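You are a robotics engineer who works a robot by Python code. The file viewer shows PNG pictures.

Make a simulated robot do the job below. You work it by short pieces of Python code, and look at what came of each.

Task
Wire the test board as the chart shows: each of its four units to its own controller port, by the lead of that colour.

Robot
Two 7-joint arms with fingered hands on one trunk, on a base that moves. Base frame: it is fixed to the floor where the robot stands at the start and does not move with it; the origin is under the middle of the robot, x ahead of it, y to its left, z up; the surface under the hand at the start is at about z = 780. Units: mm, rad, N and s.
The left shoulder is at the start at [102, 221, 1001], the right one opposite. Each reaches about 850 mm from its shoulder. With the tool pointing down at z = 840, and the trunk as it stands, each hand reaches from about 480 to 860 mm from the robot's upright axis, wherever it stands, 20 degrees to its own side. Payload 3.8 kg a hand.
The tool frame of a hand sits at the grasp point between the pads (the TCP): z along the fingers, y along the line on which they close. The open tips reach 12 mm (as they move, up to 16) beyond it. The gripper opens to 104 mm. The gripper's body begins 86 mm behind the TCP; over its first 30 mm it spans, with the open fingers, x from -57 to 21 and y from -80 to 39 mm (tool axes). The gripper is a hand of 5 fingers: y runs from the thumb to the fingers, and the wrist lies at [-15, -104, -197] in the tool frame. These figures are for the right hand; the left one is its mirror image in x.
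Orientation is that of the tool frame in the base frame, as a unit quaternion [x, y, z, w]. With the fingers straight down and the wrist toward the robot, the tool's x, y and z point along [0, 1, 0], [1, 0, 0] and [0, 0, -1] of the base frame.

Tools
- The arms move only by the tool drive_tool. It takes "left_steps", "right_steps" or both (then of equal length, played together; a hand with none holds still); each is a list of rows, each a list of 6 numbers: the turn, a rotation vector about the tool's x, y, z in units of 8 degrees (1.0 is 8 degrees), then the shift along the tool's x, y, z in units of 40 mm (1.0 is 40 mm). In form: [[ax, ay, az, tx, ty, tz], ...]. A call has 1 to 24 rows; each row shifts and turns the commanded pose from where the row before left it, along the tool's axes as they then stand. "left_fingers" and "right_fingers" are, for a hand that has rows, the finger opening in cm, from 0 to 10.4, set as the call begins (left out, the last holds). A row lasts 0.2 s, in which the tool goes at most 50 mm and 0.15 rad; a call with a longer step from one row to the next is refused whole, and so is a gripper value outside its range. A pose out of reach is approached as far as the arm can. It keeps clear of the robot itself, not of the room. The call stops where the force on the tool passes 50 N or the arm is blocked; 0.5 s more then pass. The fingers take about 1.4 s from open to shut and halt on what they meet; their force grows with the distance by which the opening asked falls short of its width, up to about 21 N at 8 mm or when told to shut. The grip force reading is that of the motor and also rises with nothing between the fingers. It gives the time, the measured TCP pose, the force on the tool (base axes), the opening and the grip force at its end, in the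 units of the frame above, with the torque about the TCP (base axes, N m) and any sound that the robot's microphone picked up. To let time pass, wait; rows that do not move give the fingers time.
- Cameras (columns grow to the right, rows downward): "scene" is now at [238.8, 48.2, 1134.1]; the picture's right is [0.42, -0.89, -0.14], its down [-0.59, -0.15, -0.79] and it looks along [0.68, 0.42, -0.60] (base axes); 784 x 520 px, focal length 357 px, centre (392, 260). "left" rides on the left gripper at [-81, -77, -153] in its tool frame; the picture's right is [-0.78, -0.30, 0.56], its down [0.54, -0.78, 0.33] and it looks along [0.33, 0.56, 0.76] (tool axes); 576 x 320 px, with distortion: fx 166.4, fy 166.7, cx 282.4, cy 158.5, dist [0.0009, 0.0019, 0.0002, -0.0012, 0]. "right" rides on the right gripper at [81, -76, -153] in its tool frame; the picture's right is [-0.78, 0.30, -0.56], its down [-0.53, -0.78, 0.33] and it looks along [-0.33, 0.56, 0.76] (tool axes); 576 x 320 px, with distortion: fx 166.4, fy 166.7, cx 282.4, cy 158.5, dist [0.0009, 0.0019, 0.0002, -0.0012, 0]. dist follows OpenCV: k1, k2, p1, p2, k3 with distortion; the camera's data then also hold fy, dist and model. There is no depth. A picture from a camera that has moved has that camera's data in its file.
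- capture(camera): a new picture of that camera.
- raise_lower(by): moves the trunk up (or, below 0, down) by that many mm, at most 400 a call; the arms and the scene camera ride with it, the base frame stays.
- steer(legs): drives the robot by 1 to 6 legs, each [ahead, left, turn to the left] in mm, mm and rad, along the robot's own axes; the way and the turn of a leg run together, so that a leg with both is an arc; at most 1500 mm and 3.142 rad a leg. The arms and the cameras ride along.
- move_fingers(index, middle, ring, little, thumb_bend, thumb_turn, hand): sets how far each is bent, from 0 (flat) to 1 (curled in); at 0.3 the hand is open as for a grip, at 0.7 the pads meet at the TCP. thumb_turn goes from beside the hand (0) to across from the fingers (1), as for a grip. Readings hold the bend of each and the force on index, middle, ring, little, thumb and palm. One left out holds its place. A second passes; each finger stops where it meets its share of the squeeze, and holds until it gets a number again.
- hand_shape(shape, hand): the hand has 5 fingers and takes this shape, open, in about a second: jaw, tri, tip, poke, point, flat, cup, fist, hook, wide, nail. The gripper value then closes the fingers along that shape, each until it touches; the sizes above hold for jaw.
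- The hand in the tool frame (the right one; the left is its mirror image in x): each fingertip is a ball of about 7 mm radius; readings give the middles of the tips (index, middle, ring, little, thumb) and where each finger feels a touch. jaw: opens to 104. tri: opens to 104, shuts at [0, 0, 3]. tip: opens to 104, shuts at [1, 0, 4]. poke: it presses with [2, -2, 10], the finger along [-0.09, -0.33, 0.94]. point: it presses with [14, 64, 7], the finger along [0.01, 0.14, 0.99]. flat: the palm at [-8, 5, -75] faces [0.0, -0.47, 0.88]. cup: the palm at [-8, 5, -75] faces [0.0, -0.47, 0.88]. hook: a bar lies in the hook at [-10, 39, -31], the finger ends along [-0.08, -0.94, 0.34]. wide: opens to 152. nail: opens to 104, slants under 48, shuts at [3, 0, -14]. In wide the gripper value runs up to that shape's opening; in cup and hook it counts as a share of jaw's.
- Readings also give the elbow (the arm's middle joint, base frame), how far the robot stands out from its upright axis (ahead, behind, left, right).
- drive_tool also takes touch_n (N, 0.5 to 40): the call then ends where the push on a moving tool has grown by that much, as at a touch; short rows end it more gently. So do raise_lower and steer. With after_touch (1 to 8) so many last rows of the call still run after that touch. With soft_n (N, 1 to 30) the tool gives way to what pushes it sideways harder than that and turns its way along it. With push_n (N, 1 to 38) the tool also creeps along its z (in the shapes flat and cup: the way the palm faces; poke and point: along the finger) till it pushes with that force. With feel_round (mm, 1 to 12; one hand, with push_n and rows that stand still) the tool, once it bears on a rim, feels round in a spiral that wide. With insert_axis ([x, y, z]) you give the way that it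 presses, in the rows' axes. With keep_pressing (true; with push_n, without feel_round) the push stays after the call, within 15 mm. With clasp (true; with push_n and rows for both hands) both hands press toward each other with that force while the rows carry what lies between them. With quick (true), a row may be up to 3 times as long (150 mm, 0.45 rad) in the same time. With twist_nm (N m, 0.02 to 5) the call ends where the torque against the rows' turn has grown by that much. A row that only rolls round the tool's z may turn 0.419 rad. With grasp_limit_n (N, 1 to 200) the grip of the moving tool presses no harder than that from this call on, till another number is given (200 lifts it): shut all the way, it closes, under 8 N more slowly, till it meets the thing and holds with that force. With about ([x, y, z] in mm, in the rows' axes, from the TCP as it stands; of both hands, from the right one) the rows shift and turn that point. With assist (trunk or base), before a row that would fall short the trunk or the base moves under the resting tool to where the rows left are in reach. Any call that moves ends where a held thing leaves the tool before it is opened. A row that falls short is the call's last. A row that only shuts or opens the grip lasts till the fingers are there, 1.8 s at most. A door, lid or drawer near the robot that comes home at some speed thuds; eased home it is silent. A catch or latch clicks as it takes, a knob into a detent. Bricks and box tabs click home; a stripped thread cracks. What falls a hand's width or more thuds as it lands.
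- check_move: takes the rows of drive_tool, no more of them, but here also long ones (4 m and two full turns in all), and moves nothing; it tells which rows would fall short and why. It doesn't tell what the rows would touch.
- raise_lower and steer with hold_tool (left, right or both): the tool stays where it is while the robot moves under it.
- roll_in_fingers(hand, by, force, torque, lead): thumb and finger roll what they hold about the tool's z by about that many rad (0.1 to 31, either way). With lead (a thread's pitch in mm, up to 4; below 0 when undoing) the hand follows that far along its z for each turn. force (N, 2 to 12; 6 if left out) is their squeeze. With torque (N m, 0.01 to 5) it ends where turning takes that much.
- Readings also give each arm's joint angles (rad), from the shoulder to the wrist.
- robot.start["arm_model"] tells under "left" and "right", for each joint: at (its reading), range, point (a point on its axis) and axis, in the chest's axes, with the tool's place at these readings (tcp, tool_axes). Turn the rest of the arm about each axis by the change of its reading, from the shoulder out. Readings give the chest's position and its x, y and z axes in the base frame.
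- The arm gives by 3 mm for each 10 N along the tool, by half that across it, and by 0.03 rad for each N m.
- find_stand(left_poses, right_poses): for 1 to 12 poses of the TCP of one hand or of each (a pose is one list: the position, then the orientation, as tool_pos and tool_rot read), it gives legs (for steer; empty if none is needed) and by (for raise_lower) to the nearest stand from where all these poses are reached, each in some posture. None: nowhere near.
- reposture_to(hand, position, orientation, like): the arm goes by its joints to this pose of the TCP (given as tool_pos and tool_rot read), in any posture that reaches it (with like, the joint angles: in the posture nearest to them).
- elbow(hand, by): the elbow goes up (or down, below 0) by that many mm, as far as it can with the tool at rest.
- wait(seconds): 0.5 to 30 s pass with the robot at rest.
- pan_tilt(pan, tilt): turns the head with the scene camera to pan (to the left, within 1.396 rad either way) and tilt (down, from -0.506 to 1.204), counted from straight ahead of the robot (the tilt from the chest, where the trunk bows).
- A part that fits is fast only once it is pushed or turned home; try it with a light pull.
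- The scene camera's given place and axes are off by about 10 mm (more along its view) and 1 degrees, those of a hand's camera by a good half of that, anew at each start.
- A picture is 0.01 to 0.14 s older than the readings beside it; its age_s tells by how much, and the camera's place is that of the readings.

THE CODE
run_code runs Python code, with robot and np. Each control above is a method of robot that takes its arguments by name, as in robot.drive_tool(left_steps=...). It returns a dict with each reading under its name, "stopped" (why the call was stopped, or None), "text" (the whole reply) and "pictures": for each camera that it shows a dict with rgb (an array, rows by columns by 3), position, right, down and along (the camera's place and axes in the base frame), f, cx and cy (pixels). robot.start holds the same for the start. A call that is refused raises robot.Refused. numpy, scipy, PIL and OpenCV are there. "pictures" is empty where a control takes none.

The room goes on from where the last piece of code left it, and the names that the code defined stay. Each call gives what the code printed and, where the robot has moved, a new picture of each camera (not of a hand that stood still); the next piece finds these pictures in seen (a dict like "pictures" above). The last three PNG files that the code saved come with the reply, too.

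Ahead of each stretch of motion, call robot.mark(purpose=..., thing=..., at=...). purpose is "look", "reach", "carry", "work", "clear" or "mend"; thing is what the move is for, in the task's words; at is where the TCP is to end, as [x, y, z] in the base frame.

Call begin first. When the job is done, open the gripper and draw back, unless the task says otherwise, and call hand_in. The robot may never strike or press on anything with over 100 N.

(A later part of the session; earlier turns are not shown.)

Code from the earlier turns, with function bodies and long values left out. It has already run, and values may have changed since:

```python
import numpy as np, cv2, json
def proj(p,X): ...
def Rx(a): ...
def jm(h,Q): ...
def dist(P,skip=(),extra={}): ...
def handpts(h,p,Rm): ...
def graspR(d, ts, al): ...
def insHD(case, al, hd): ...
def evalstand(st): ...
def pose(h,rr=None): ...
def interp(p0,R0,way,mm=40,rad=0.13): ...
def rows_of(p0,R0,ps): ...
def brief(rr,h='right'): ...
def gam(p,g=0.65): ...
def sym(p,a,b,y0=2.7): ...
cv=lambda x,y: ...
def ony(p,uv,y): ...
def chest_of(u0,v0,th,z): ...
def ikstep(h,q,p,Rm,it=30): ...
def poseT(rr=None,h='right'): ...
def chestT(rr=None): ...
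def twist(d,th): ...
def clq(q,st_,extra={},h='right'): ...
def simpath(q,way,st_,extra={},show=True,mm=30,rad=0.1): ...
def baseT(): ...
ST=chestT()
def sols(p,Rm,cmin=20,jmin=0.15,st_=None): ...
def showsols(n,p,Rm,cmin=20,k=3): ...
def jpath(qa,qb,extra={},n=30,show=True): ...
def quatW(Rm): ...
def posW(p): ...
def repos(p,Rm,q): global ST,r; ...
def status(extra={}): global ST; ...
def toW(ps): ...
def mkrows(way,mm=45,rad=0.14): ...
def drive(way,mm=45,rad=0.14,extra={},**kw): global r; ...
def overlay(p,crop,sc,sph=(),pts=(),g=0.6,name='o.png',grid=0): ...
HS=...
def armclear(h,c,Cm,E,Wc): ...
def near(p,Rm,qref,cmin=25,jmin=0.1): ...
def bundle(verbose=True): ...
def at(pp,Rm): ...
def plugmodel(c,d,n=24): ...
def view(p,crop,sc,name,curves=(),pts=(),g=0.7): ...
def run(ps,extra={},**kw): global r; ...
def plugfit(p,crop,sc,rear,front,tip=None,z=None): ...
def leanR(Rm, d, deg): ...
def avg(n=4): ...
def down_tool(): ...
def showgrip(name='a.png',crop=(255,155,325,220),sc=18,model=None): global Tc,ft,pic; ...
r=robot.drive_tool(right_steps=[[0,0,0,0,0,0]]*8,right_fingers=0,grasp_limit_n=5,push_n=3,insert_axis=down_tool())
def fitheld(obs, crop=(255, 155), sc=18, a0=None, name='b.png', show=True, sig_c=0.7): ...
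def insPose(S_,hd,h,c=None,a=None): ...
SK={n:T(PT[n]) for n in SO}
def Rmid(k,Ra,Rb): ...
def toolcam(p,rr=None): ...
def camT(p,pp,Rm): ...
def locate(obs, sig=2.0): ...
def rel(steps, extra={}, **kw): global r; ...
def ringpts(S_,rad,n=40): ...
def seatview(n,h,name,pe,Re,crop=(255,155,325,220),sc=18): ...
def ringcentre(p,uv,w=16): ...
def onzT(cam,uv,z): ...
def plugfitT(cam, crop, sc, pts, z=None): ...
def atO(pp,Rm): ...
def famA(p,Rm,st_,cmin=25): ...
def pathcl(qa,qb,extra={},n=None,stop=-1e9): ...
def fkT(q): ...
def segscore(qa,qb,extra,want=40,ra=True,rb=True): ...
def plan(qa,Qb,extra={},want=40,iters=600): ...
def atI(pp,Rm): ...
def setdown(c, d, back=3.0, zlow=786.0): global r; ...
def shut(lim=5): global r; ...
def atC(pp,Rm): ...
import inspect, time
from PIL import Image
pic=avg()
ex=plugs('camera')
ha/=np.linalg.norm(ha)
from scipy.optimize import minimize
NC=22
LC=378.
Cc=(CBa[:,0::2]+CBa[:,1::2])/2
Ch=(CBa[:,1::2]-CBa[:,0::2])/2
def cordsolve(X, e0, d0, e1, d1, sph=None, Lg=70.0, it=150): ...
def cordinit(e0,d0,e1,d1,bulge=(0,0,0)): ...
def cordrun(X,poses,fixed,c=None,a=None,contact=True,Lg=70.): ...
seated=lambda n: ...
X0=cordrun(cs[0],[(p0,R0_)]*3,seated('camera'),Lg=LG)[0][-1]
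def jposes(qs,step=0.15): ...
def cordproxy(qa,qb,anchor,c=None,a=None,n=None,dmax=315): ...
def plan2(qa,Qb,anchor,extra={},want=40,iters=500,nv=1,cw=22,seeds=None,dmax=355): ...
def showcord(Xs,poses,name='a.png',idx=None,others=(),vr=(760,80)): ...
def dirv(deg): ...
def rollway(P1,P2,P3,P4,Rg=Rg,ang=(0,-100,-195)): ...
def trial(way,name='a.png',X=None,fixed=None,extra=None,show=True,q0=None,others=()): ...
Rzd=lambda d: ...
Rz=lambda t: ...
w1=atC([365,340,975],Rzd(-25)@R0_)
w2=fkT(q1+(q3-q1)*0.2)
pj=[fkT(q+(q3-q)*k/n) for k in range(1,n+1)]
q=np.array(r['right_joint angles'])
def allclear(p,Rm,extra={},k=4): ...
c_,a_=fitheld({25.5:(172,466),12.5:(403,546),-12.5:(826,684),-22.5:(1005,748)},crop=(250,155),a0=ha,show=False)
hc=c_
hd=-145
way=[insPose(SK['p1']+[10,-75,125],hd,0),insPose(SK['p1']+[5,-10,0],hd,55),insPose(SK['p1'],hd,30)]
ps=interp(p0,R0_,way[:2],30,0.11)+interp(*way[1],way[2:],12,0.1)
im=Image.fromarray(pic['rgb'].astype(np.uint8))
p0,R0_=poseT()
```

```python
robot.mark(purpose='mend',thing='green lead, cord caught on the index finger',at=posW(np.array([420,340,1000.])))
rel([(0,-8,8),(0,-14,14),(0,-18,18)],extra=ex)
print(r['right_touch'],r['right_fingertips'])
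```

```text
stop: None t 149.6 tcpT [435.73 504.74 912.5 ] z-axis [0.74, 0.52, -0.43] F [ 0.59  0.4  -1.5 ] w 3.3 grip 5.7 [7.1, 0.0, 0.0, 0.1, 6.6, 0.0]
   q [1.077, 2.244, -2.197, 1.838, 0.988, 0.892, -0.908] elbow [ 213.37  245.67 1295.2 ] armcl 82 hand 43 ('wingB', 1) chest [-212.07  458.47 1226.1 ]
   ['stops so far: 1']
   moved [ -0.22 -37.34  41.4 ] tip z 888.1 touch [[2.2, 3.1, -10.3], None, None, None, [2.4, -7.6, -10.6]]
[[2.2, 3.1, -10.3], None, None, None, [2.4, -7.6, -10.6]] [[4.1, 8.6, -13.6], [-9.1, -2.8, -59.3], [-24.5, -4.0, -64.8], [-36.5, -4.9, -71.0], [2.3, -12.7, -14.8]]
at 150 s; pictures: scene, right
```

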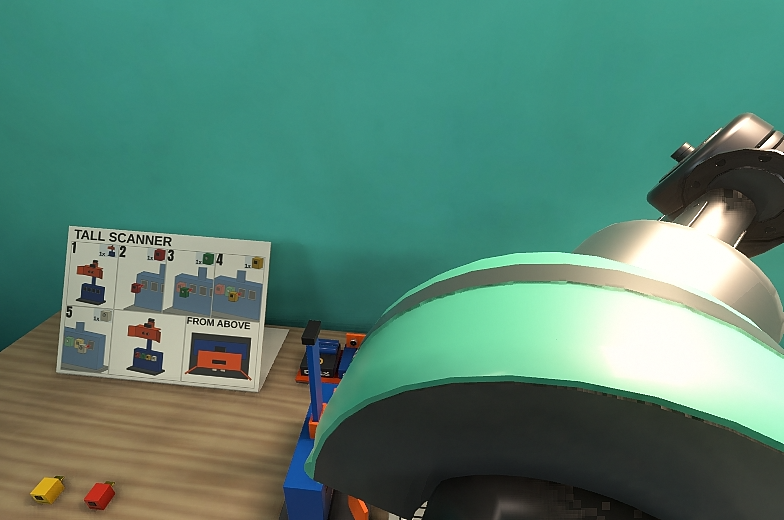

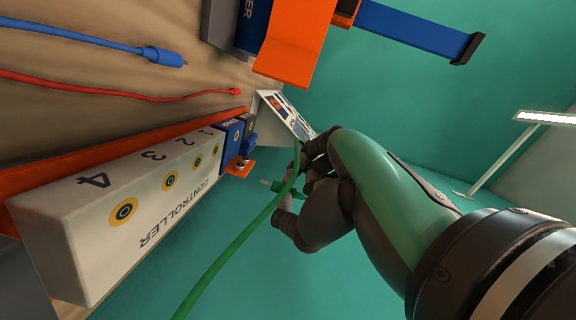

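```python
def PTv(d,ta,tb):
    b=np.cross(ta,tb);c=(ta*tb).sum(-1,keepdims=True)
    return d*c+np.cross(b,d)+b*(b*d).sum(-1,keepdims=True)/(1+c+1e-9)
def unit(x): return x/np.linalg.norm(x,axis=-1,keepdims=True)
def fine_hand(p,Rm,c,a):
    chains=[([6,26,-78],[5,47,-35],11),([5,47,-35],[4,31,-18],8),([4,31,-18],[3,8,-13],7),([0,-38,-90],[0,-50,-55],13),([0,-50,-55],[3,-38,-16],9),([3,-38,-16],[2,-12,-15],7.5),
            ([-11,26,-78],[-11,24,-32],9),([-29,24,-80],[-29,22,-37],9),([-47,20,-82],[-47,20,-48],8.5),([-11,24,-32],[-10,2,-30],8),([-29,22,-37],[-27,0,-39],8),([-47,20,-48],[-42,0,-46],7.5)]
    S_=[np.r_[np.array(u)+(np.array(v)-u)*t,rr] for u,v,rr in chains for t in np.linspace(0,1,4)]
    if c is not None: S_+=[np.r_[c+s*a,6 if s<13 else 3] for s in(-8,0,8,15,20,25)]
    S_=np.vstack([S_,HS[[2,5,12,13,14,15,16,17,18,19,20]]]);return p+S_[:,:3]@Rm.T,S_[:,3]
class Cord:
    def __init__(s,X,fixed,pose,tw,c=None,a=None,Lg=92.,CB_=0.8):
        s.c=(hc if c is None else c).copy();s.a=(ha if a is None else a).copy();s.Lg=Lg;s.CB=CB_;s.fixed=fixed;s.X=X.copy();s.l=LC/NC
        p,Rm=pose;s.X[-1]=p+Rm@(s.c-22.5*s.a);s.frames(s.full(s.X,-Rm@s.a),tw);s.dt=Rm.T@s.d[-1];s.pose=pose
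    def full(s,X,d1): return np.vstack([X[0]-s.l*s.fixed[1],X,X[-1]-s.l*d1])
    def frames(s,P,tw):
        t=unit(np.diff(P,axis=0));d=[unit(np.cross(t[0],[1.,0.01,0]))];k=tw/(len(t)-1)
        for i in range(1,len(t)):
            u=PTv(d[-1],t[i-1],t[i]);d.append(unit(u*np.cos(k)+np.cross(t[i],u)*np.sin(k)))
        s.t=t;s.d=np.array(d);s.tw=tw
    def copy(s):
        import copy;return copy.deepcopy(s)
    def step(s,pose,it=120,others=None):
        p,Rm=pose;e1=p+Rm@(s.c-22.5*s.a);d1=-Rm@s.a;dl=Rm@s.dt;l=s.l;B=s.Lg**3;kb=B/l**3;sp,sr=fine_hand(p,Rm,s.c,s.a)
        X=s.X+np.linspace(0,1,NC+1)[:,None]**3*(e1-s.X[-1]);Xp=s.X;res={}
        def f(x):
            P=s.full(np.vstack([X[0],x.reshape(-1,3),e1]),d1);G=np.zeros_like(P)
            K=P[2:]-2*P[1:-1]+P[:-2];E=.5*kb*(K**2).sum();G[2:]+=kb*K;G[1:-1]-=2*kb*K;G[:-2]+=kb*K
            S_=np.diff(P,axis=0);n=np.linalg.norm(S_,axis=1);t=S_/n[:,None];ks=kb*12;E+=.5*ks*((n-l)**2).sum();g=(ks*(n-l))[:,None]*t
            d=PTv(s.d,s.t,t);d[-1]=dl;u=PTv(d[:-1],t[:-1],t[1:]);tw=np.arctan2((np.cross(u,d[1:])*t[1:]).sum(1),(u*d[1:]).sum(1)).sum();res['tw']=tw
            M=s.CB*B/LC*tw;E+=.5*M*tw;kbv=2*np.cross(t[:-1],t[1:])/(1+(t[:-1]*t[1:]).sum(1))[:,None];g[:-1]+=M*kbv/(2*n[:-1,None]);g[1:]+=M*kbv/(2*n[1:,None])
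            G[1:]+=g;G[:-1]-=g;E+=l*P[:,2].sum();G[:,2]+=l
            kc=kb*3;pen=np.maximum(0,784-P[:,2]);E+=.5*kc*(pen**2).sum();G[:,2]-=kc*pen
            D=P[:,None]-Cc;Q=Ch+2-np.abs(D);ii,jj=np.where(Q.min(2)>0)
            for i,j in zip(ii,jj):
                Qq=Q[i,j].copy()
                if D[i,j,2]<0:Qq[2]=1e9
                k=Qq.argmin();E+=.5*kc*Qq[k]**2;G[i,k]-=kc*Qq[k]*np.sign(D[i,j,k])
            for w in(0.,.5):
                Pm=P[2:-3]*(1-w)+P[3:-2]*w;D=Pm[:,None]-sp;n_=np.linalg.norm(D,axis=2);pen=np.maximum(0,sr+3-n_);E+=.5*kc*(pen**2).sum();gg=(kc*(pen/n_)[:,:,None]*D).sum(1);G[2:-3]-=gg*(1-w);G[3:-2]-=gg*w
            dm=P[2:-2]-Xp[1:-1];E+=.5*0.25*(dm**2).sum();G[2:-2]+=0.25*dm
            return E,G[2:-2].ravel()
        o=minimize(f,X[1:-1].ravel(),jac=True,method='L-BFGS-B',options=dict(maxiter=it));f(o.x)
        s.X=np.vstack([X[0],o.x.reshape(-1,3),e1]);s.frames(s.full(s.X,d1),res['tw']);s.dt=Rm.T@s.d[-1];s.pose=pose
        s.cl=(np.linalg.norm(s.X[:-3,None]-sp,axis=2)-sr).min();return s.X
    def run(s,ps):
        Xs=[];cl=[]
        for w in ps: Xs.append(s.step(w));cl.append(round(s.cl))
        return Xs,cl
pic_now=avg();pose_now=poseT()
poseS=(np.array([344.43,377.1,904.]),fkT([-0.497,2.258,-1.618,2.094,-1.445,-1.033,-1.595])[1])
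hist=interp(*poseS,[w1,w2],30,.15)+pj
camw3=camT(pic_now,*pj[-1])
obs3=np.array([(190,190),(195,165),(215,140),(235,120),(250,110),(270,125),(295,140)])
sims={}
t0=time.time()
for tw in (-4,-2,0,2,4):
    cd=Cord(X0,seated('camera'),poseS,tw);cd.run([poseS]*4);a=proj(camT(pic_now,*poseS),cd.X[2:9:2]).round(0).tolist();t1=cd.tw
    cd.run(hist+[pj[-1]]*2);sims[tw]=cd
    print(tw,'%.1f %.1f'%(t1,cd.tw),a,'|',proj(camw3,cd.X[2:20:2]).round(0).tolist(),time.time()-t0)
```

```text
-4 -2.9 -1.7 [[394.0, 422.0, 431.0, 419.0], [160.0, 168.0, 182.0, 195.0]] | [[205.0, 211.0, 224.0, 243.0, 267.0, 291.0, 311.0, 326.0, 333.0], [208.0, 234.0, 258.0, 273.0, 275.0, 268.0, 257.0, 243.0, 228.0]] 5.826778888702393
-2 -1.5 -5.9 [[394.0, 423.0, 435.0, 427.0], [162.0, 173.0, 192.0, 210.0]] | [[204.0, 210.0, 224.0, 243.0, 264.0, 284.0, 303.0, 318.0, 328.0], [183.0, 159.0, 137.0, 127.0, 127.0, 133.0, 144.0, 157.0, 172.0]] 12.37554144859314
0 0.0 -3.9 [[394.0, 422.0, 436.0, 431.0], [164.0, 178.0, 198.0, 220.0]] | [[206.0, 214.0, 229.0, 249.0, 272.0, 294.0, 314.0, 329.0, 336.0], [184.0, 162.0, 139.0, 124.0, 119.0, 123.0, 134.0, 151.0, 171.0]] 18.043930053710938
2 1.5 -2.2 [[393.0, 419.0, 432.0, 430.0], [167.0, 183.0, 206.0, 229.0]] | [[209.0, 222.0, 239.0, 258.0, 280.0, 301.0, 320.0, 333.0, 339.0], [184.0, 163.0, 143.0, 130.0, 127.0, 131.0, 143.0, 159.0, 177.0]] 22.179232358932495
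4 2.8 -0.7 [[391.0, 413.0, 423.0, 422.0], [170.0, 190.0, 214.0, 238.0]] | [[213.0, 230.0, 248.0, 267.0, 287.0, 306.0, 324.0, 336.0, 340.0], [184.0, 166.0, 149.0, 140.0, 138.0, 143.0, 154.0, 168.0, 184.0]] 27.343666553497314
at 150 s; pictures: none, as the robot has not moved
```

```python
hist2=interp(*pj[-1],way,20,.1)+interp(*way[-1],[pose_now],12,.1)
S2={}
for tw in (-2,-2.8):
    if tw in sims: cd=sims[tw].copy()
    else:
        cd=Cord(X0,seated('camera'),poseS,tw);cd.run([poseS]*4+hist+[pj[-1]]*2);print(cd.tw,proj(camw3,cd.X[2:20:2]).round(0).tolist())
    Xs,cl=cd.run(hist2+[pose_now]);print(cl,cd.tw);S2[tw]=cd
    print(((cd.X[::2]-pose_now[0])@pose_now[1]).round(0).tolist())
view(camT(pic_now,*pose_now),(100,60,420,320),4,'a.png',[cd.X[7:] for cd in S2.values()])
```

```text
[16, 12, 11, 5, 4, 4, 3, 3, 3, 3, 3, 3, 3, 3, 2, 2, 2, 2, 2, 2, 2, 3, 3, 3] -3.717502761168404
[[101.0, -195.0, -99.0], [78.0, -176.0, -114.0], [65.0, -145.0, -123.0], [56.0, -112.0, -128.0], [49.0, -78.0, -129.0], [39.0, -45.0, -126.0], [26.0, -14.0, -121.0], [9.0, 14.0, -110.0], [-13.0, 32.0, -91.0], [-33.0, 34.0, -64.0], [-39.0, 17.0, -36.0], [-17.0, -1.0, -21.0]]
-2.265361841152417 [[191.0, 170.0, 178.0, 202.0, 225.0, 246.0, 266.0, 285.0, 303.0], [203.0, 225.0, 231.0, 221.0, 214.0, 211.0, 209.0, 208.0, 207.0]]
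[46, 43, 36, 37, 37, 38, 39, 39, 38, 37, 35, 33, 31, 29, 28, 27, 25, 24, 25, 26, 26, 27, 28, 28] -1.9976386696679491
[[101.0, -195.0, -99.0], [68.0, -192.0, -101.0], [36.0, -188.0, -89.0], [8.0, -181.0, -70.0], [-17.0, -171.0, -49.0], [-41.0, -154.0, -32.0], [-62.0, -130.0, -20.0], [-78.0, -100.0, -15.0], [-82.0, -67.0, -18.0], [-72.0, -35.0, -24.0], [-48.0, -11.0, -27.0], [-17.0, -1.0, -21.0]]
at 150 s; pictures: a.png
```

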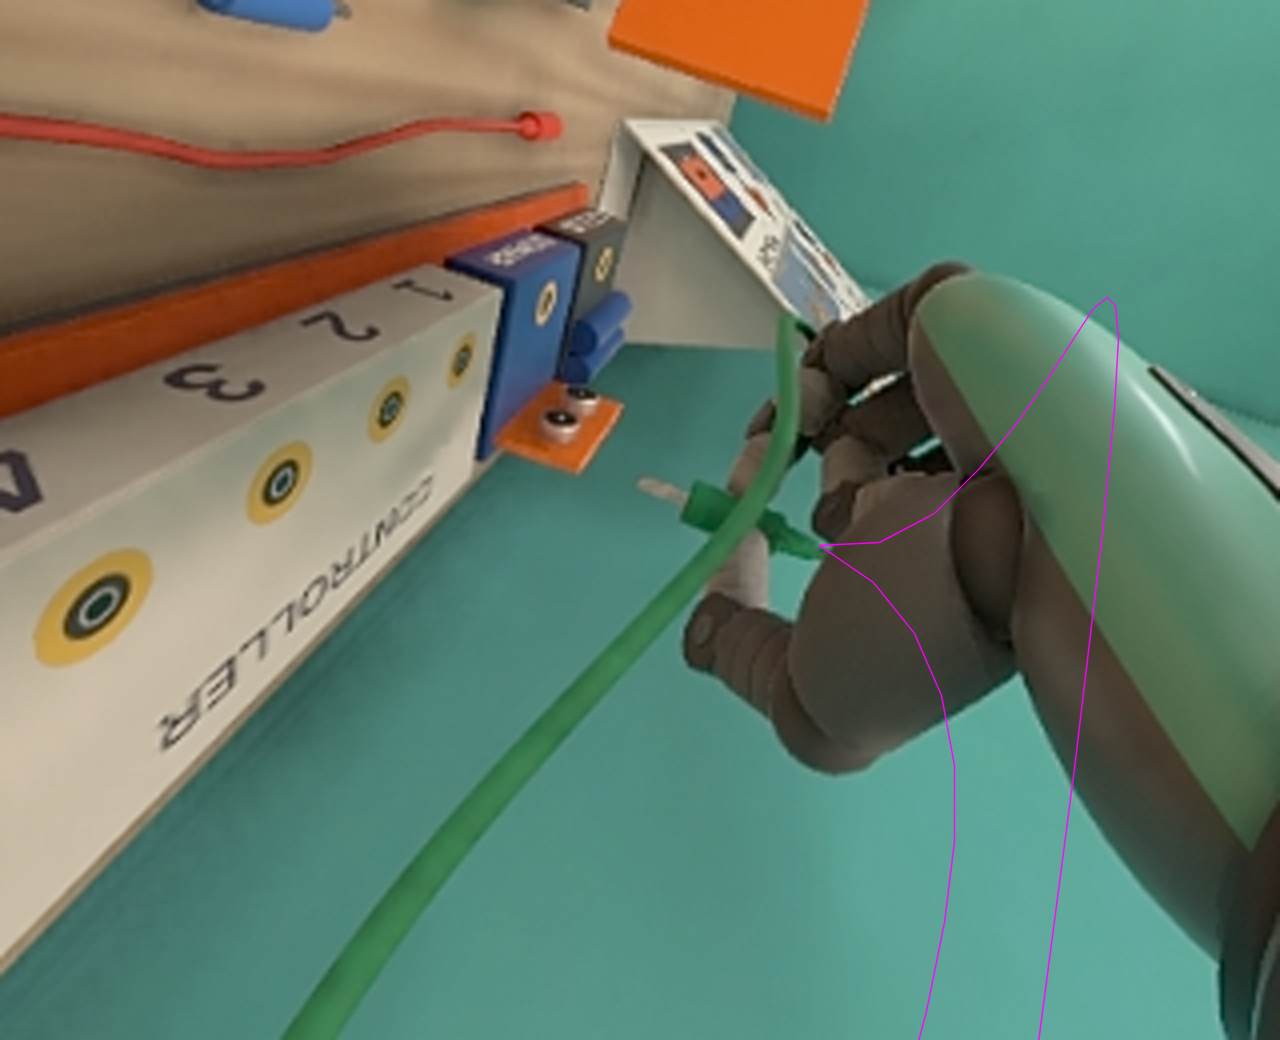

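```python
from scipy.interpolate import CubicSpline
pn_,Rn_=pose_now
ptsT=np.array([[-17,-1,-21],[-38,8,-22],[-38,35,-15],[-15,58,-20],[14,52,-32],[28,20,-48],[42,-30,-65],[55,-90,-82],[62,-150,-95]])
Pw=np.vstack([pn_+ptsT@Rn_.T,SK['camera']+[0,12,55],SK['camera']+[0,0,35]])[::-1]
sl=np.r_[0,np.cumsum(np.linalg.norm(np.diff(Pw,axis=0),axis=1))];print(sl[-1]);Xi=CubicSpline(sl,Pw)(np.linspace(0,sl[-1],NC+1))
def RH(al,hd): return insHD(2,al,hd)
def tryway(cd0,way,name,mm=25,rad=.12,q0=None):
    cd=cd0.copy();qe=simpath(np.array(r['right_joint angles']) if q0 is None else q0,way,ST,ex)
    ps=interp(*cd.pose,way,mm,rad);ps+=[ps[-1]]*2;Xs,cl=cd.run(ps);print(cl,'tw %.1f'%cd.tw);print(((cd.X[::3]-ps[-1][0])@ps[-1][1]).round(0).tolist());showcord(Xs,ps,name);return cd
cdN=Cord(Xi,seated('camera'),pose_now,-3.0);cdN.run([pose_now]*2);print(cdN.tw,((cdN.X[::2]-pn_)@Rn_).round(0).tolist())
wayF=[atC([425,400,985],RH(50,-160)),atC([420,350,985],RH(100,180)),atC([440,510,960],RH(100,165)),atC([440,525,940],RH(60,-170)),insPose(SK['p1'],-145,30)]
cdF=tryway(cdN,wayF,'a.png')
```

```text
396.6465492517978
-2.666344171368201 [[101.0, -195.0, -99.0], [80.0, -170.0, -105.0], [72.0, -137.0, -100.0], [71.0, -104.0, -91.0], [71.0, -71.0, -78.0], [69.0, -39.0, -65.0], [62.0, -8.0, -51.0], [49.0, 21.0, -38.0], [27.0, 44.0, -26.0], [-6.0, 49.0, -22.0], [-29.0, 27.0, -26.0], [-17.0, -1.0, -21.0]]
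   -> [433.84 405.31 978.47] q [0.56, 2.51, -1.93, 1.94, 0.9, 0.86, -0.27] elbow [ 176.29  290.1  1410.88] arm 90 (end 133) hand 58 ('wingB', 1) err 0.0
   -> [421.5  351.97 973.05] q [0.09, 2.21, -1.82, 1.46, 0.72, 1.33, 0.82] elbow [ 253.71  377.42 1375.9 ] arm 81 (end 81) hand 76 ('chart', 17) err 0.0
   -> [441.96 511.51 948.05] q [-0.03, 2.29, -1.38, 1.67, 0.86, 0.88, 1.12] elbow [ 250.52  411.99 1391.65] arm 83 (end 90) hand 83 ('wall', 20) err 0.0
   -> [448.36 528.47 931.81] q [0.58, 2.32, -1.6, 1.99, 1.01, 0.37, -0.03] elbow [ 219.93  305.99 1377.03] arm 99 (end 132) hand 55 ('rib2', 17) err 0.0
   -> [439.2  544.12 874.57] q [1.31, 2.15, -2.32, 1.78, 1.0, 0.78, -0.97] elbow [ 228.39  248.73 1250.33] arm 71 (end 71) hand 19 ('wingB', 2) err 0.0
[3, 3, 4, 10, 14, 13, 13, 13, 13, 16, 19, 22, 25, 27, 31, 34, 37, 41, 43, 43, 44, 45, 46, 46, 47, 45, 44, 43, 43, 42, 42, 39, 35, 33, 33, 33] tw -7.8
[[76.0, -224.0, -138.0], [53.0, -182.0, -140.0], [56.0, -141.0, -110.0], [55.0, -114.0, -66.0], [38.0, -94.0, -22.0], [3.0, -74.0, 9.0], [-37.0, -43.0, 9.0], [-33.0, -6.0, -19.0]]
at 150 s; pictures: a.png
```

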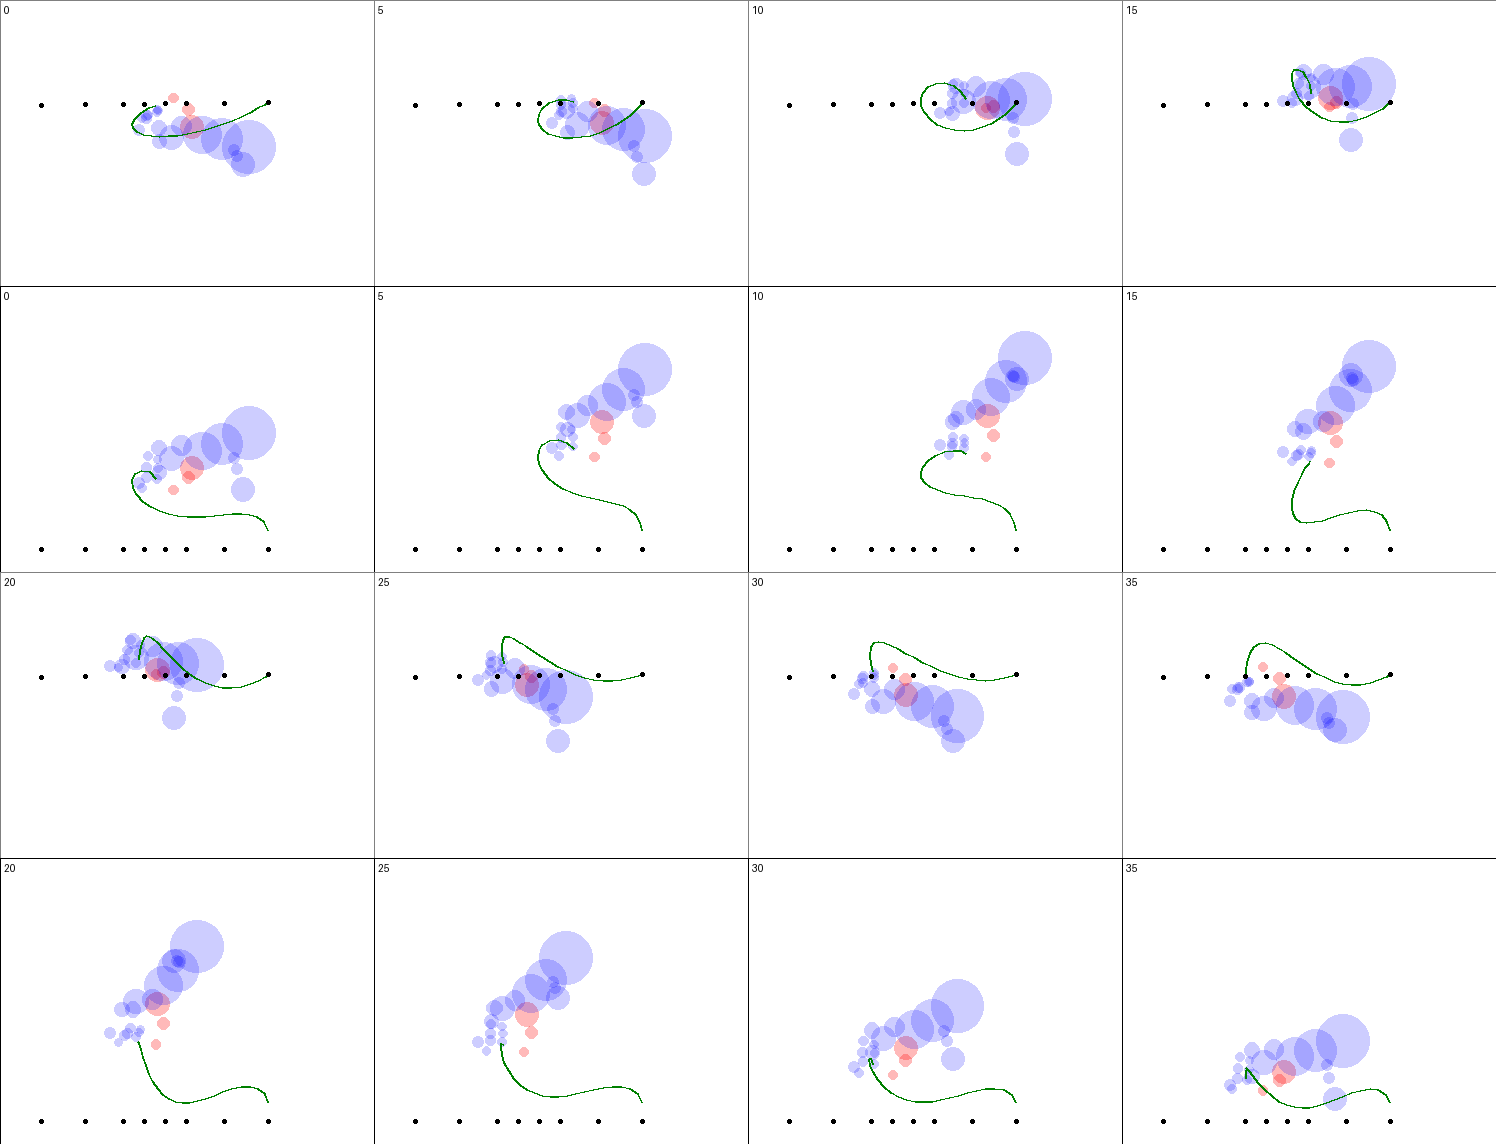

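```python
wayF=[atC([432,410,975],RH(52,-158)),atC([425,360,985],RH(100,180)),atC([438,490,965],RH(100,165))]
p0,R0_=poseT();simpath(np.array(r['right_joint angles']),wayF,ST,ex)
ps=interp(p0,R0_,wayF,28,.11);print(len(ps))
print(robot.check_move(right_steps=rows_of(p0,R0_,ps))['text'])
run(ps,extra=ex);print(r['right_touch'])
```

```text
-> [440.43 415.53 968.12] q [0.54, 2.45, -1.89, 1.89, 0.86, 0.86, -0.22] elbow [ 190.53  296.64 1403.02] arm 90 (end 145) hand 55 ('wingB', 1) err 0.0
   -> [426.5  361.97 973.05] q [0.08, 2.22, -1.79, 1.45, 0.71, 1.31, 0.85] elbow [ 254.15  379.27 1376.03] arm 76 (end 76) hand 77 ('wall', 20) err 0.0
   -> [439.96 491.51 953.05] q [-0.01, 2.3, -1.45, 1.67, 0.86, 0.92, 1.1] elbow [ 247.62  406.91 1394.61] arm 79 (end 92) hand 79 ('wall', 20) err 0.0
19
every row is in reach
right fingertips at the last pose, as now bent (base frame): [[760.0, 561.0, 968.0], [780.0, 548.0, 1011.0], [796.0, 546.0, 1014.0], [809.0, 544.0, 1018.0], [761.0, 540.0, 969.0]]
stop: None t 154.0 tcpT [439.31 485.91 950.  ] z-axis [-0.17, 0.04, -0.98] F [ 0.77 -8.1  -4.6 ] w 0.8 grip 13.0 [14.1, 0.1, 0.1, 0.0, 13.4, 0.0]
   q [0.005, 2.292, -1.459, 1.672, 0.84, 0.916, 1.098] elbow [ 246.99  401.52 1393.1 ] armcl 91 hand 86 ('wall', 12) chest [-211.04  456.43 1227.3 ]
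   ['stops so far: 1']
   pinch [439.45 485.14 965.18] err [-0.65 -5.6  -3.05] rot 0.007
[[-0.1, 1.8, -8.3], None, None, None, [0.1, -9.3, -8.8]]
at 154 s; pictures: scene, right
```

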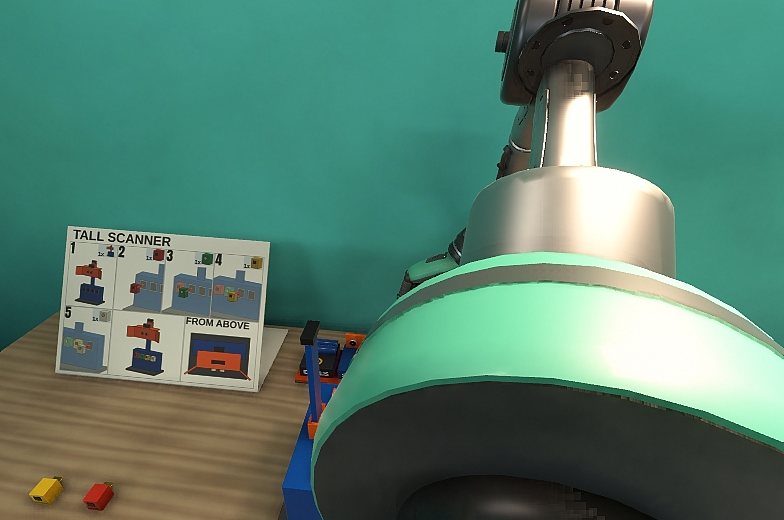

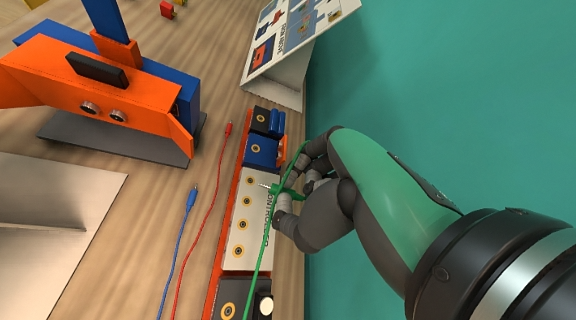

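```python
rel([(0,-12,-4),(0,-22,-6),(0,-22,-4)],extra=ex)
showgrip('a.png',(240,115,340,225),sc=11)
im=Image.fromarray(pic['rgb'].astype(np.uint8))
im.crop((150,80,480,320)).resize((1320,960),Image.LANCZOS).point(lambda v:int(255*(v/255)**0.55)).save('r.png')
```

```text
stop: None t 159.3 tcpT [437.76 433.34 938.7 ] z-axis [-0.17, 0.04, -0.98] F [ 0.16  0.28 -0.2 ] w 0.2 grip 6.0 [10.3, 0.0, 0.1, 0.0, 9.9, 0.1]
   q [0.066, 2.234, -1.621, 1.614, 0.848, 1.004, 1.007] elbow [ 251.96  387.21 1379.7 ] armcl 93 hand 88 ('wall', 12) chest [-211.58  458.37 1225.5 ]
   ['stops so far: 1']
   moved [ -1.55 -52.57 -11.3 ] tip z 943.9 touch [[1.7, 1.5, -8.2], None, None, None, [1.3, -9.1, -8.3]]
tips [  4.1   5.7 -13.5] [  1.2 -13.2 -14. ] dist 19.1 {'right_touch': [[1.7, 1.5, -8.2], None, None, None, [1.3, -9.1, -8.3]]}
at 161 s; pictures: scene, right, a.png, r.png
```

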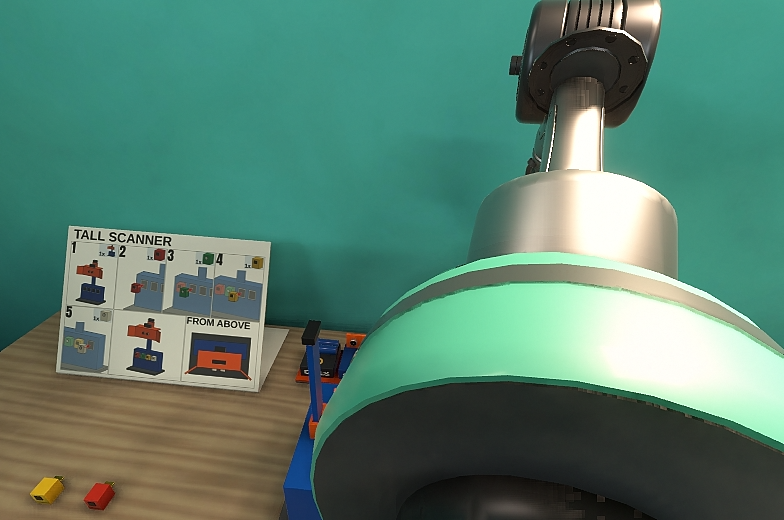

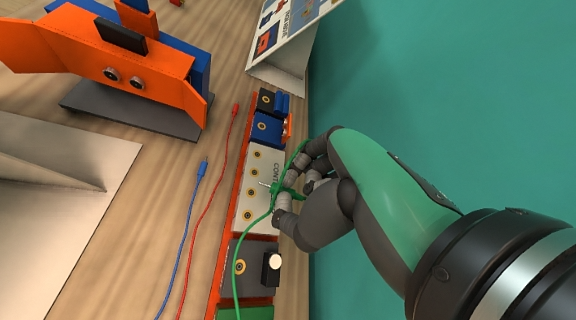

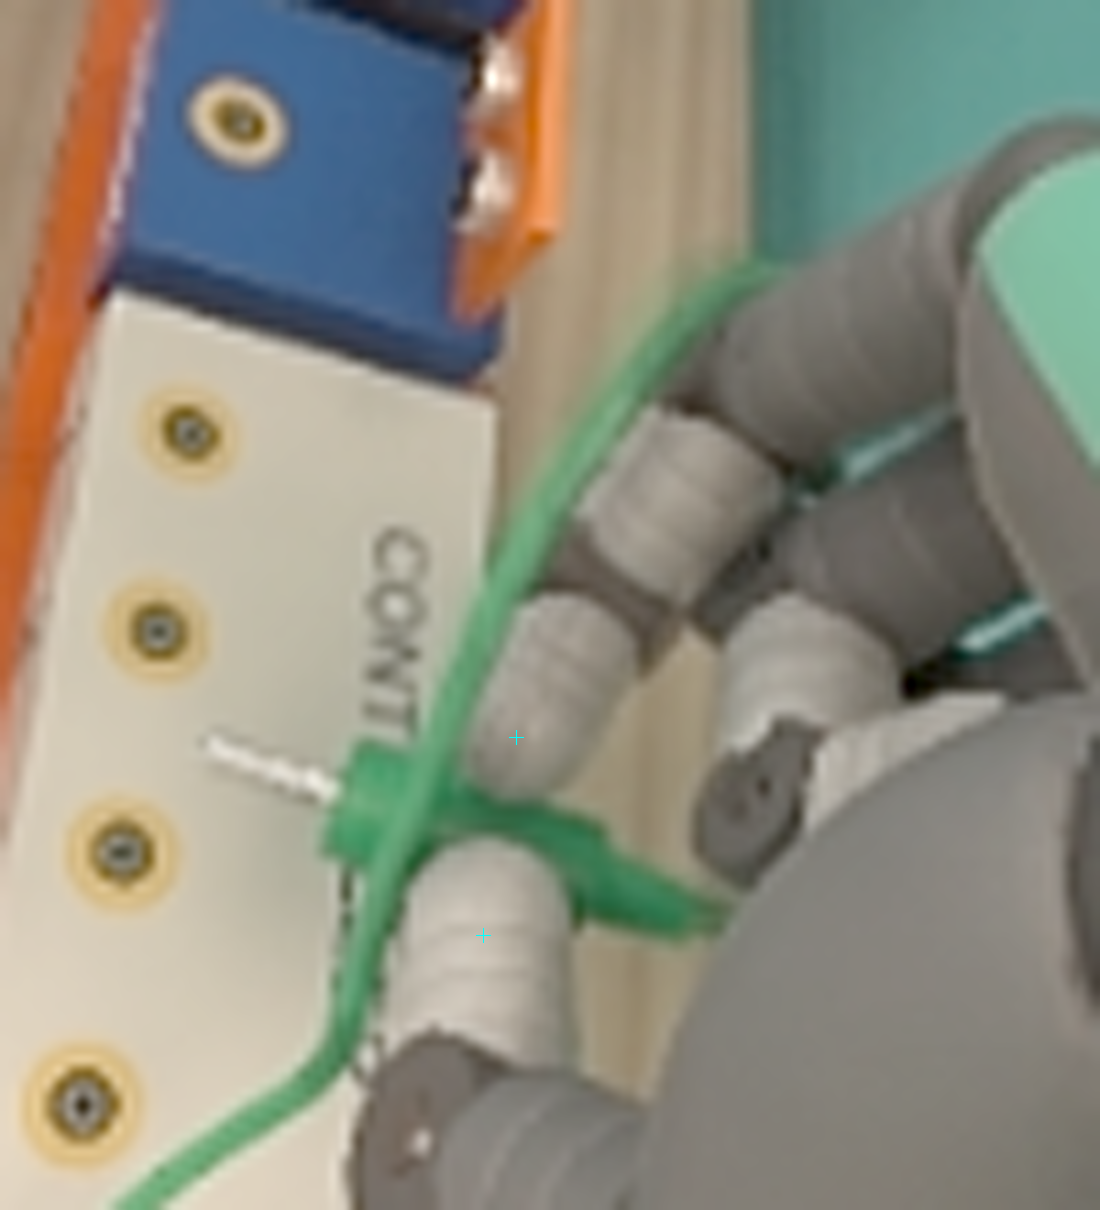

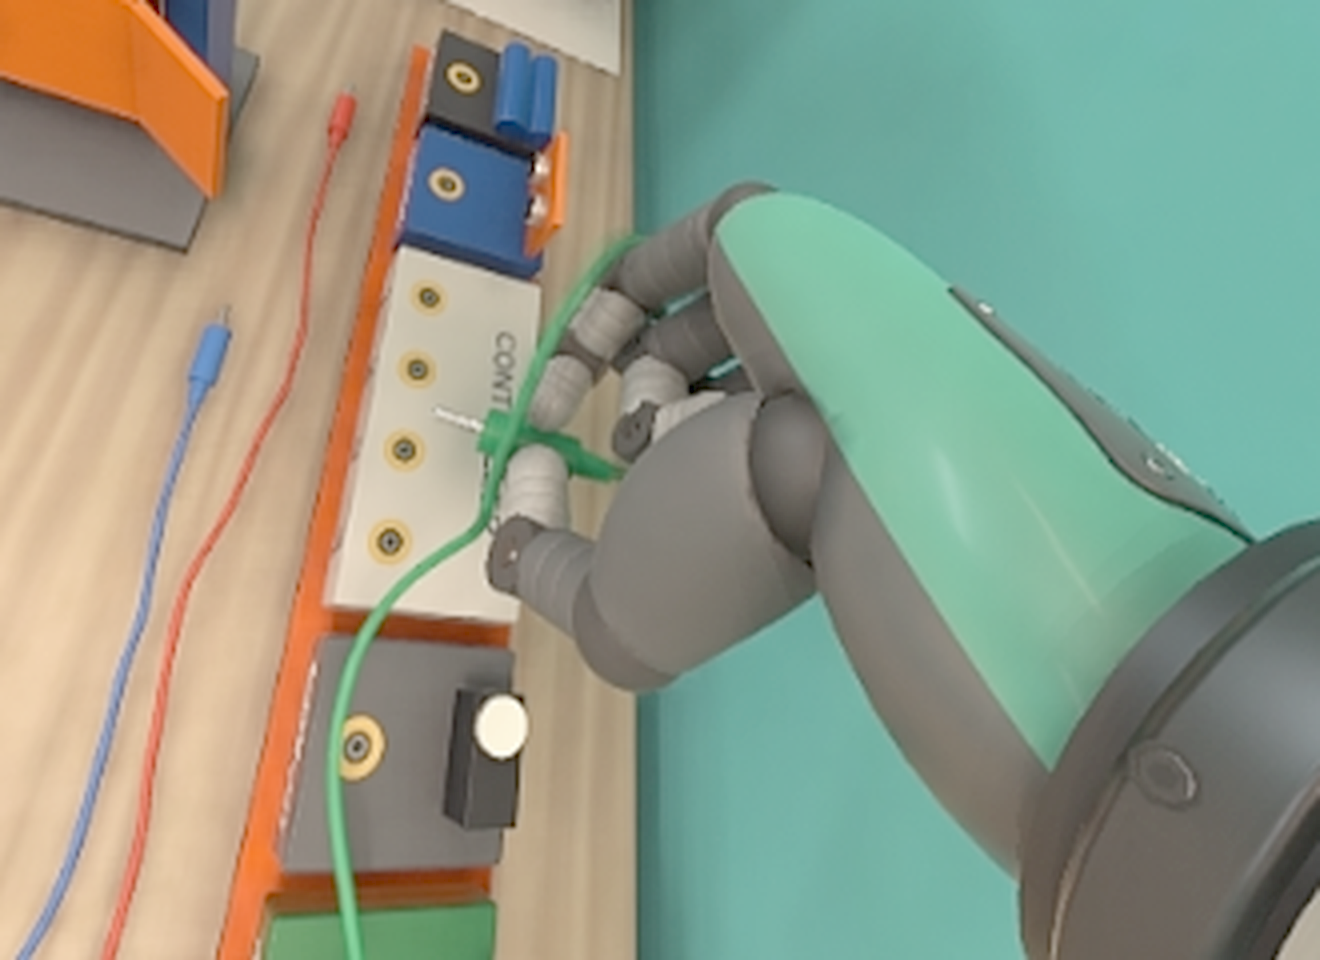

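```python
def caseI(al): 
    a=np.array([-np.cos(np.radians(al)),0,np.sin(np.radians(al))]);return np.array([2.3,-1.5,-12.5])+2.5*a,a
for al in (20,28,36):
    c,a=caseI(al)
    for hd in (110,120,130,140,150,160):
        pI,RI=insPose(SK['p1'],hd,-13,c,a);Q,cl,E=sols(pI,RI,0);m=Q[:,2]<0 if len(Q) else []
        s=''
        if len(Q) and m.any():
            sc=np.where(m,np.minimum(cl,60)/60+np.minimum(jm('right',Q),.4)/.4,-9);i=sc.argmax();s='%s cl %.0f'%(Q[i].round(2).tolist(),cl[i])
        print(al,hd,allclear(pI,RI,ex,3),s)
print(r['time_s'])
```

```text
20 110 [(-13.2, 'board', 14), (-12.7, 'fcells', 16), (-1.1, 'fsonar', 4)] 
20 120 [(-5.7, 'board', 10), (-2.3, 'chart2', 20), (4.8, 'fcells', 20)] 
20 130 [(-0.8, 'board', 10), (7.0, 'plate', 11), (8.3, 'fsonar', 3)] 
20 140 [(1.2, 'board', 9), (8.3, 'plate', 11), (8.5, 'wingB', 12)] [1.3, 0.99, -2.29, 1.08, 1.5, -1.84, -2.07] cl 7
20 150 [(-2.0, 'wingB', 13), (0.7, 'scanbody', 16), (1.6, 'board', 9)] [1.37, 1.04, -2.37, 1.27, 1.37, -1.79, -2.02] cl 9
20 160 [(-23.4, 'scanbody', 16), (-7.2, 'wingB', 13), (-3.6, 'scanor', 16)] 
28 110 [(-6.8, 'board', 10), (-1.8, 'fsonar', 4), (3.4, 'fcells', 15)] 
28 120 [(-4.4, 'board', 10), (5.7, 'chart2', 20), (7.7, 'fsonar', 3)] 
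28 130 [(0.7, 'board', 10), (8.3, 'fsonar', 3), (14.0, 'plate', 11)] [1.32, 1.01, -2.28, 0.97, 1.67, -1.82, -2.17] cl 16
28 140 [(4.2, 'board', 9), (7.3, 'wingB', 12), (11.9, 'fsonar', 3)] [1.36, 1.08, -2.27, 1.17, -1.65, 1.79, 1.0] cl 29
28 150 [(0.1, 'wingB', 13), (4.5, 'board', 9), (4.5, 'scanbody', 16)] [1.35, 1.15, -2.23, 1.35, -1.84, 1.79, 1.02] cl 17
28 160 [(-18.0, 'scanbody', 16), (-4.9, 'wingB', 13), (-1.7, 'scanor', 16)] 
36 110 [(-4.3, 'board', 11), (-2.8, 'fsonar', 4), (14.9, 'fcells', 15)] [1.27, 0.92, -2.39, 0.59, -1.02, 1.85, 0.81] cl 2
36 120 [(-0.3, 'board', 10), (6.4, 'fsonar', 4), (16.9, 'chart2', 20)] [1.37, 1.01, -2.36, 0.86, 1.9, -1.78, -2.27] cl 16
36 130 [(3.6, 'board', 10), (8.2, 'fsonar', 3), (19.9, 'wingB', 12)] [1.39, 1.1, -2.26, 1.07, -1.47, 1.77, 0.91] cl 30
36 140 [(7.1, 'board', 9), (7.1, 'wingB', 12), (11.6, 'fsonar', 3)] [1.41, 1.17, -2.23, 1.24, -1.65, 1.76, 0.92] cl 45
36 150 [(0.4, 'wingB', 12), (7.5, 'board', 9), (10.7, 'scanbody', 16)] [1.38, 1.24, -2.17, 1.4, -1.84, 1.76, 0.92] cl 23
36 160 [(-10.0, 'scanbody', 16), (-3.0, 'wingB', 12), (2.4, 'scanor', 16)] 
159.3
at 161 s; pictures: none, as the robot has not moved
```

```python
def RP(psi,al=25,lean=0):
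    # case II hand with the pin's heading psi; al=25 holds the plug level; lean>0 raises the index side
    d=dirv(psi);z=np.array([0,0,-1.])*np.cos(np.radians(al))+d*np.sin(np.radians(al));y=np.cross([0,0,-1.],d)
    return leanR(np.array([np.cross(y,z),y,z]).T,d,lean)
p0,R0_=poseT();q=np.array(r['right_joint angles'])
wayU=[atC([450,400,965],RP(-110,0,-15)),atC([465,385,975],RP(-20,5,-30)),atC([470,270,985],RP(-20,15,-25)),atC([450,130,900],RP(-75,25,-15)),atC([440,50,815],RP(-90,25,-10)),atC([440,50,789],RP(-90,25,-10))]
simpath(q,wayU,ST,ex)
for w in wayU: print(w[1].T@(SK['camera']+[0,0,45]-w[0]),allclear(*w,ex,2))
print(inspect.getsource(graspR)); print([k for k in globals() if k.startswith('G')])
```

```text
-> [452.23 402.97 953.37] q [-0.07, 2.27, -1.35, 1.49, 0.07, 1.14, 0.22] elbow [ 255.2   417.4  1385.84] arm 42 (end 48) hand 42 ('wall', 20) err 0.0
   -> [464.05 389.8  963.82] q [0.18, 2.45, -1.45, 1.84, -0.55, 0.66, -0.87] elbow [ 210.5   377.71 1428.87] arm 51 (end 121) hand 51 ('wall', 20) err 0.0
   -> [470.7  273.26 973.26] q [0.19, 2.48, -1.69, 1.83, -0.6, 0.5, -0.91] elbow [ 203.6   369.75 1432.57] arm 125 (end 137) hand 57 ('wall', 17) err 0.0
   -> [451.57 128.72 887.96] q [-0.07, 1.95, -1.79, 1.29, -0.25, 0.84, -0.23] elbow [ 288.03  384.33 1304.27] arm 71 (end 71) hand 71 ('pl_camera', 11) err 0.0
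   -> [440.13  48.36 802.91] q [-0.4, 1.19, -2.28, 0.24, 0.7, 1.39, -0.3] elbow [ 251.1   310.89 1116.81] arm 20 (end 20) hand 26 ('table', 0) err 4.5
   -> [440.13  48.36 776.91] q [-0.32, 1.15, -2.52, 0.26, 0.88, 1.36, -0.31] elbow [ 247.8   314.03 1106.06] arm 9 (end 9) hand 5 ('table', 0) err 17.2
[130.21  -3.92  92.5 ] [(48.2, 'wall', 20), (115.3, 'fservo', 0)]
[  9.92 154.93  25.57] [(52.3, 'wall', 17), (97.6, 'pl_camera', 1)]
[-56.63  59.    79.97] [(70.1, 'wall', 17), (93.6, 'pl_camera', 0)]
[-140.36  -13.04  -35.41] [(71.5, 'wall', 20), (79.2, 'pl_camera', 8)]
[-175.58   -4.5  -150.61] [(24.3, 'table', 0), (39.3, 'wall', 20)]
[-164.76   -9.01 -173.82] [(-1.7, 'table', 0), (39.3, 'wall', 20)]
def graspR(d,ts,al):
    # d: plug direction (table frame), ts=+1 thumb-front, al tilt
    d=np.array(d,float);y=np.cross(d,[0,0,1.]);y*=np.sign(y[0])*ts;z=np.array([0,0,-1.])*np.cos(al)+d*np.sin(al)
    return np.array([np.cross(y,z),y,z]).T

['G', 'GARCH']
at 161 s; pictures: none, as the robot has not moved
```

```python
wayU=[atC([445,400,965],RP(-110,0,-20)),atC([462,380,970],RP(-25,5,-32)),atC([468,265,975],RP(-25,15,-28)),atC([400,120,925],RP(-75,25,-20)),atC([295,25,830],RP(-120,27,-5)),atC([295,25,789],RP(-120,27,0))]
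simpath(q,wayU,ST,ex)
for w in wayU: print(w[1].T@(SK['camera']+[0,0,45]-w[0]),allclear(*w,ex,2))
ps=interp(p0,R0_,wayU[:2],28,.14);print(len(ps))
print(robot.check_move(right_steps=rows_of(p0,R0_,ps))['text'])
```

```text
-> [448.18 402.63 953.51] q [-0.09, 2.34, -1.35, 1.61, 0.09, 1.01, 0.21] elbow [ 244.45  425.07 1401.83] arm 56 (end 70) hand 56 ('wall', 20) err 0.0
   -> [461.63 385.22 958.97] q [0.19, 2.45, -1.48, 1.86, -0.5, 0.62, -0.84] elbow [ 210.29  375.74 1428.41] arm 73 (end 126) hand 61 ('wall', 17) err 0.0
   -> [469.24 268.74 963.45] q [0.21, 2.46, -1.72, 1.83, -0.53, 0.48, -0.89] elbow [ 206.68  363.4  1427.29] arm 130 (end 140) hand 65 ('wall', 17) err 0.0
   -> [402.58 118.99 913.11] q [-0.03, 2.13, -1.89, 1.61, -0.21, 0.61, -0.29] elbow [ 268.18  387.47 1355.27] arm 137 (end 137) hand 83 ('pl_camera', 0) err 0.0
   -> [293.17  23.68 818.01] q [-0.26, 1.24, -2.53, 0.72, 0.95, 1.5, -0.25] elbow [ 262.05  325.1  1125.26] arm 33 (end 33) hand 42 ('table', 0) err 0.0
   -> [292.27  24.2  777.13] q [-0.68, 0.93, -2.49, 0.06, 1.28, 1.71, -0.01] elbow [ 195.16  251.4  1099.41] arm -14 (end -14) hand 7 ('table', 3) err 12.8
[128.5    0.74  93.88] [(70.2, 'wall', 20), (114.6, 'fservo', 0)]
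[ 21.23 147.45  20.56] [(60.9, 'wall', 17), (90.0, 'pl_camera', 1)]
[-52.98  57.53  69.53] [(77.4, 'wall', 17), (82.8, 'pl_camera', 0)]
[-155.02  -48.85    3.78] [(96.2, 'rib1', 13), (110.8, 'pl_camera', 11)]
[-232.22   -2.12 -171.1 ] [(42.1, 'table', 0), (47.2, 'table2', 3)]
[-213.66    0.94 -207.53] [(1.2, 'table', 3), (5.6, 'table2', 3)]
23
every row is in reach
right fingertips at the last pose, as now bent (base frame): [[804.0, 442.0, 967.0], [784.0, 431.0, 1011.0], [767.0, 433.0, 1015.0], [755.0, 435.0, 1020.0], [806.0, 459.0, 978.0]]
at 165 s; pictures: scene
```

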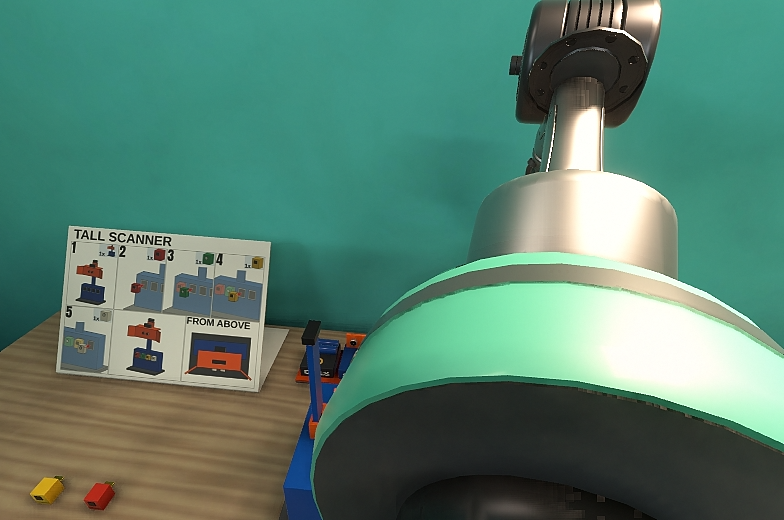

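```python
run(ps,extra=ex);print(r['right_touch'])
showgrip('a.png',(240,115,340,225),sc=11)
im=Image.fromarray(pic['rgb'].astype(np.uint8))
im.crop((150,40,530,320)).resize((1330,980),Image.LANCZOS).point(lambda v:int(255*(v/255)**0.55)).save('r.png')
```

```text
stop: None t 174.2 tcpT [463.03 386.67 960.1 ] z-axis [0.3, 0.44, -0.85] F [-0.41 -0.53  0.7 ] w 0.6 grip 5.9 [8.3, 0.1, 0.0, 0.0, 8.4, 0.0]
   q [0.178, 2.452, -1.475, 1.85, -0.487, 0.625, -0.85] elbow [ 209.24  377.07 1430.3 ] armcl 125 hand 60 ('wall', 17) chest [-211.95  458.54 1225.7 ]
   ['stops so far: 1']
   pinch [460.82 379.6  973.37] err [1.39 1.45 1.13] rot 0.001
[[0.1, 3.1, -6.8], None, None, None, [-0.6, -7.6, -5.8]]
tips [  3.2   7.2 -11.6] [  2.  -12.3 -13.2] dist 19.6 {'right_touch': [[0.1, 3.1, -6.8], None, None, None, [-0.6, -7.6, -5.8]]}
at 176 s; pictures: scene, right, a.png, r.png
```

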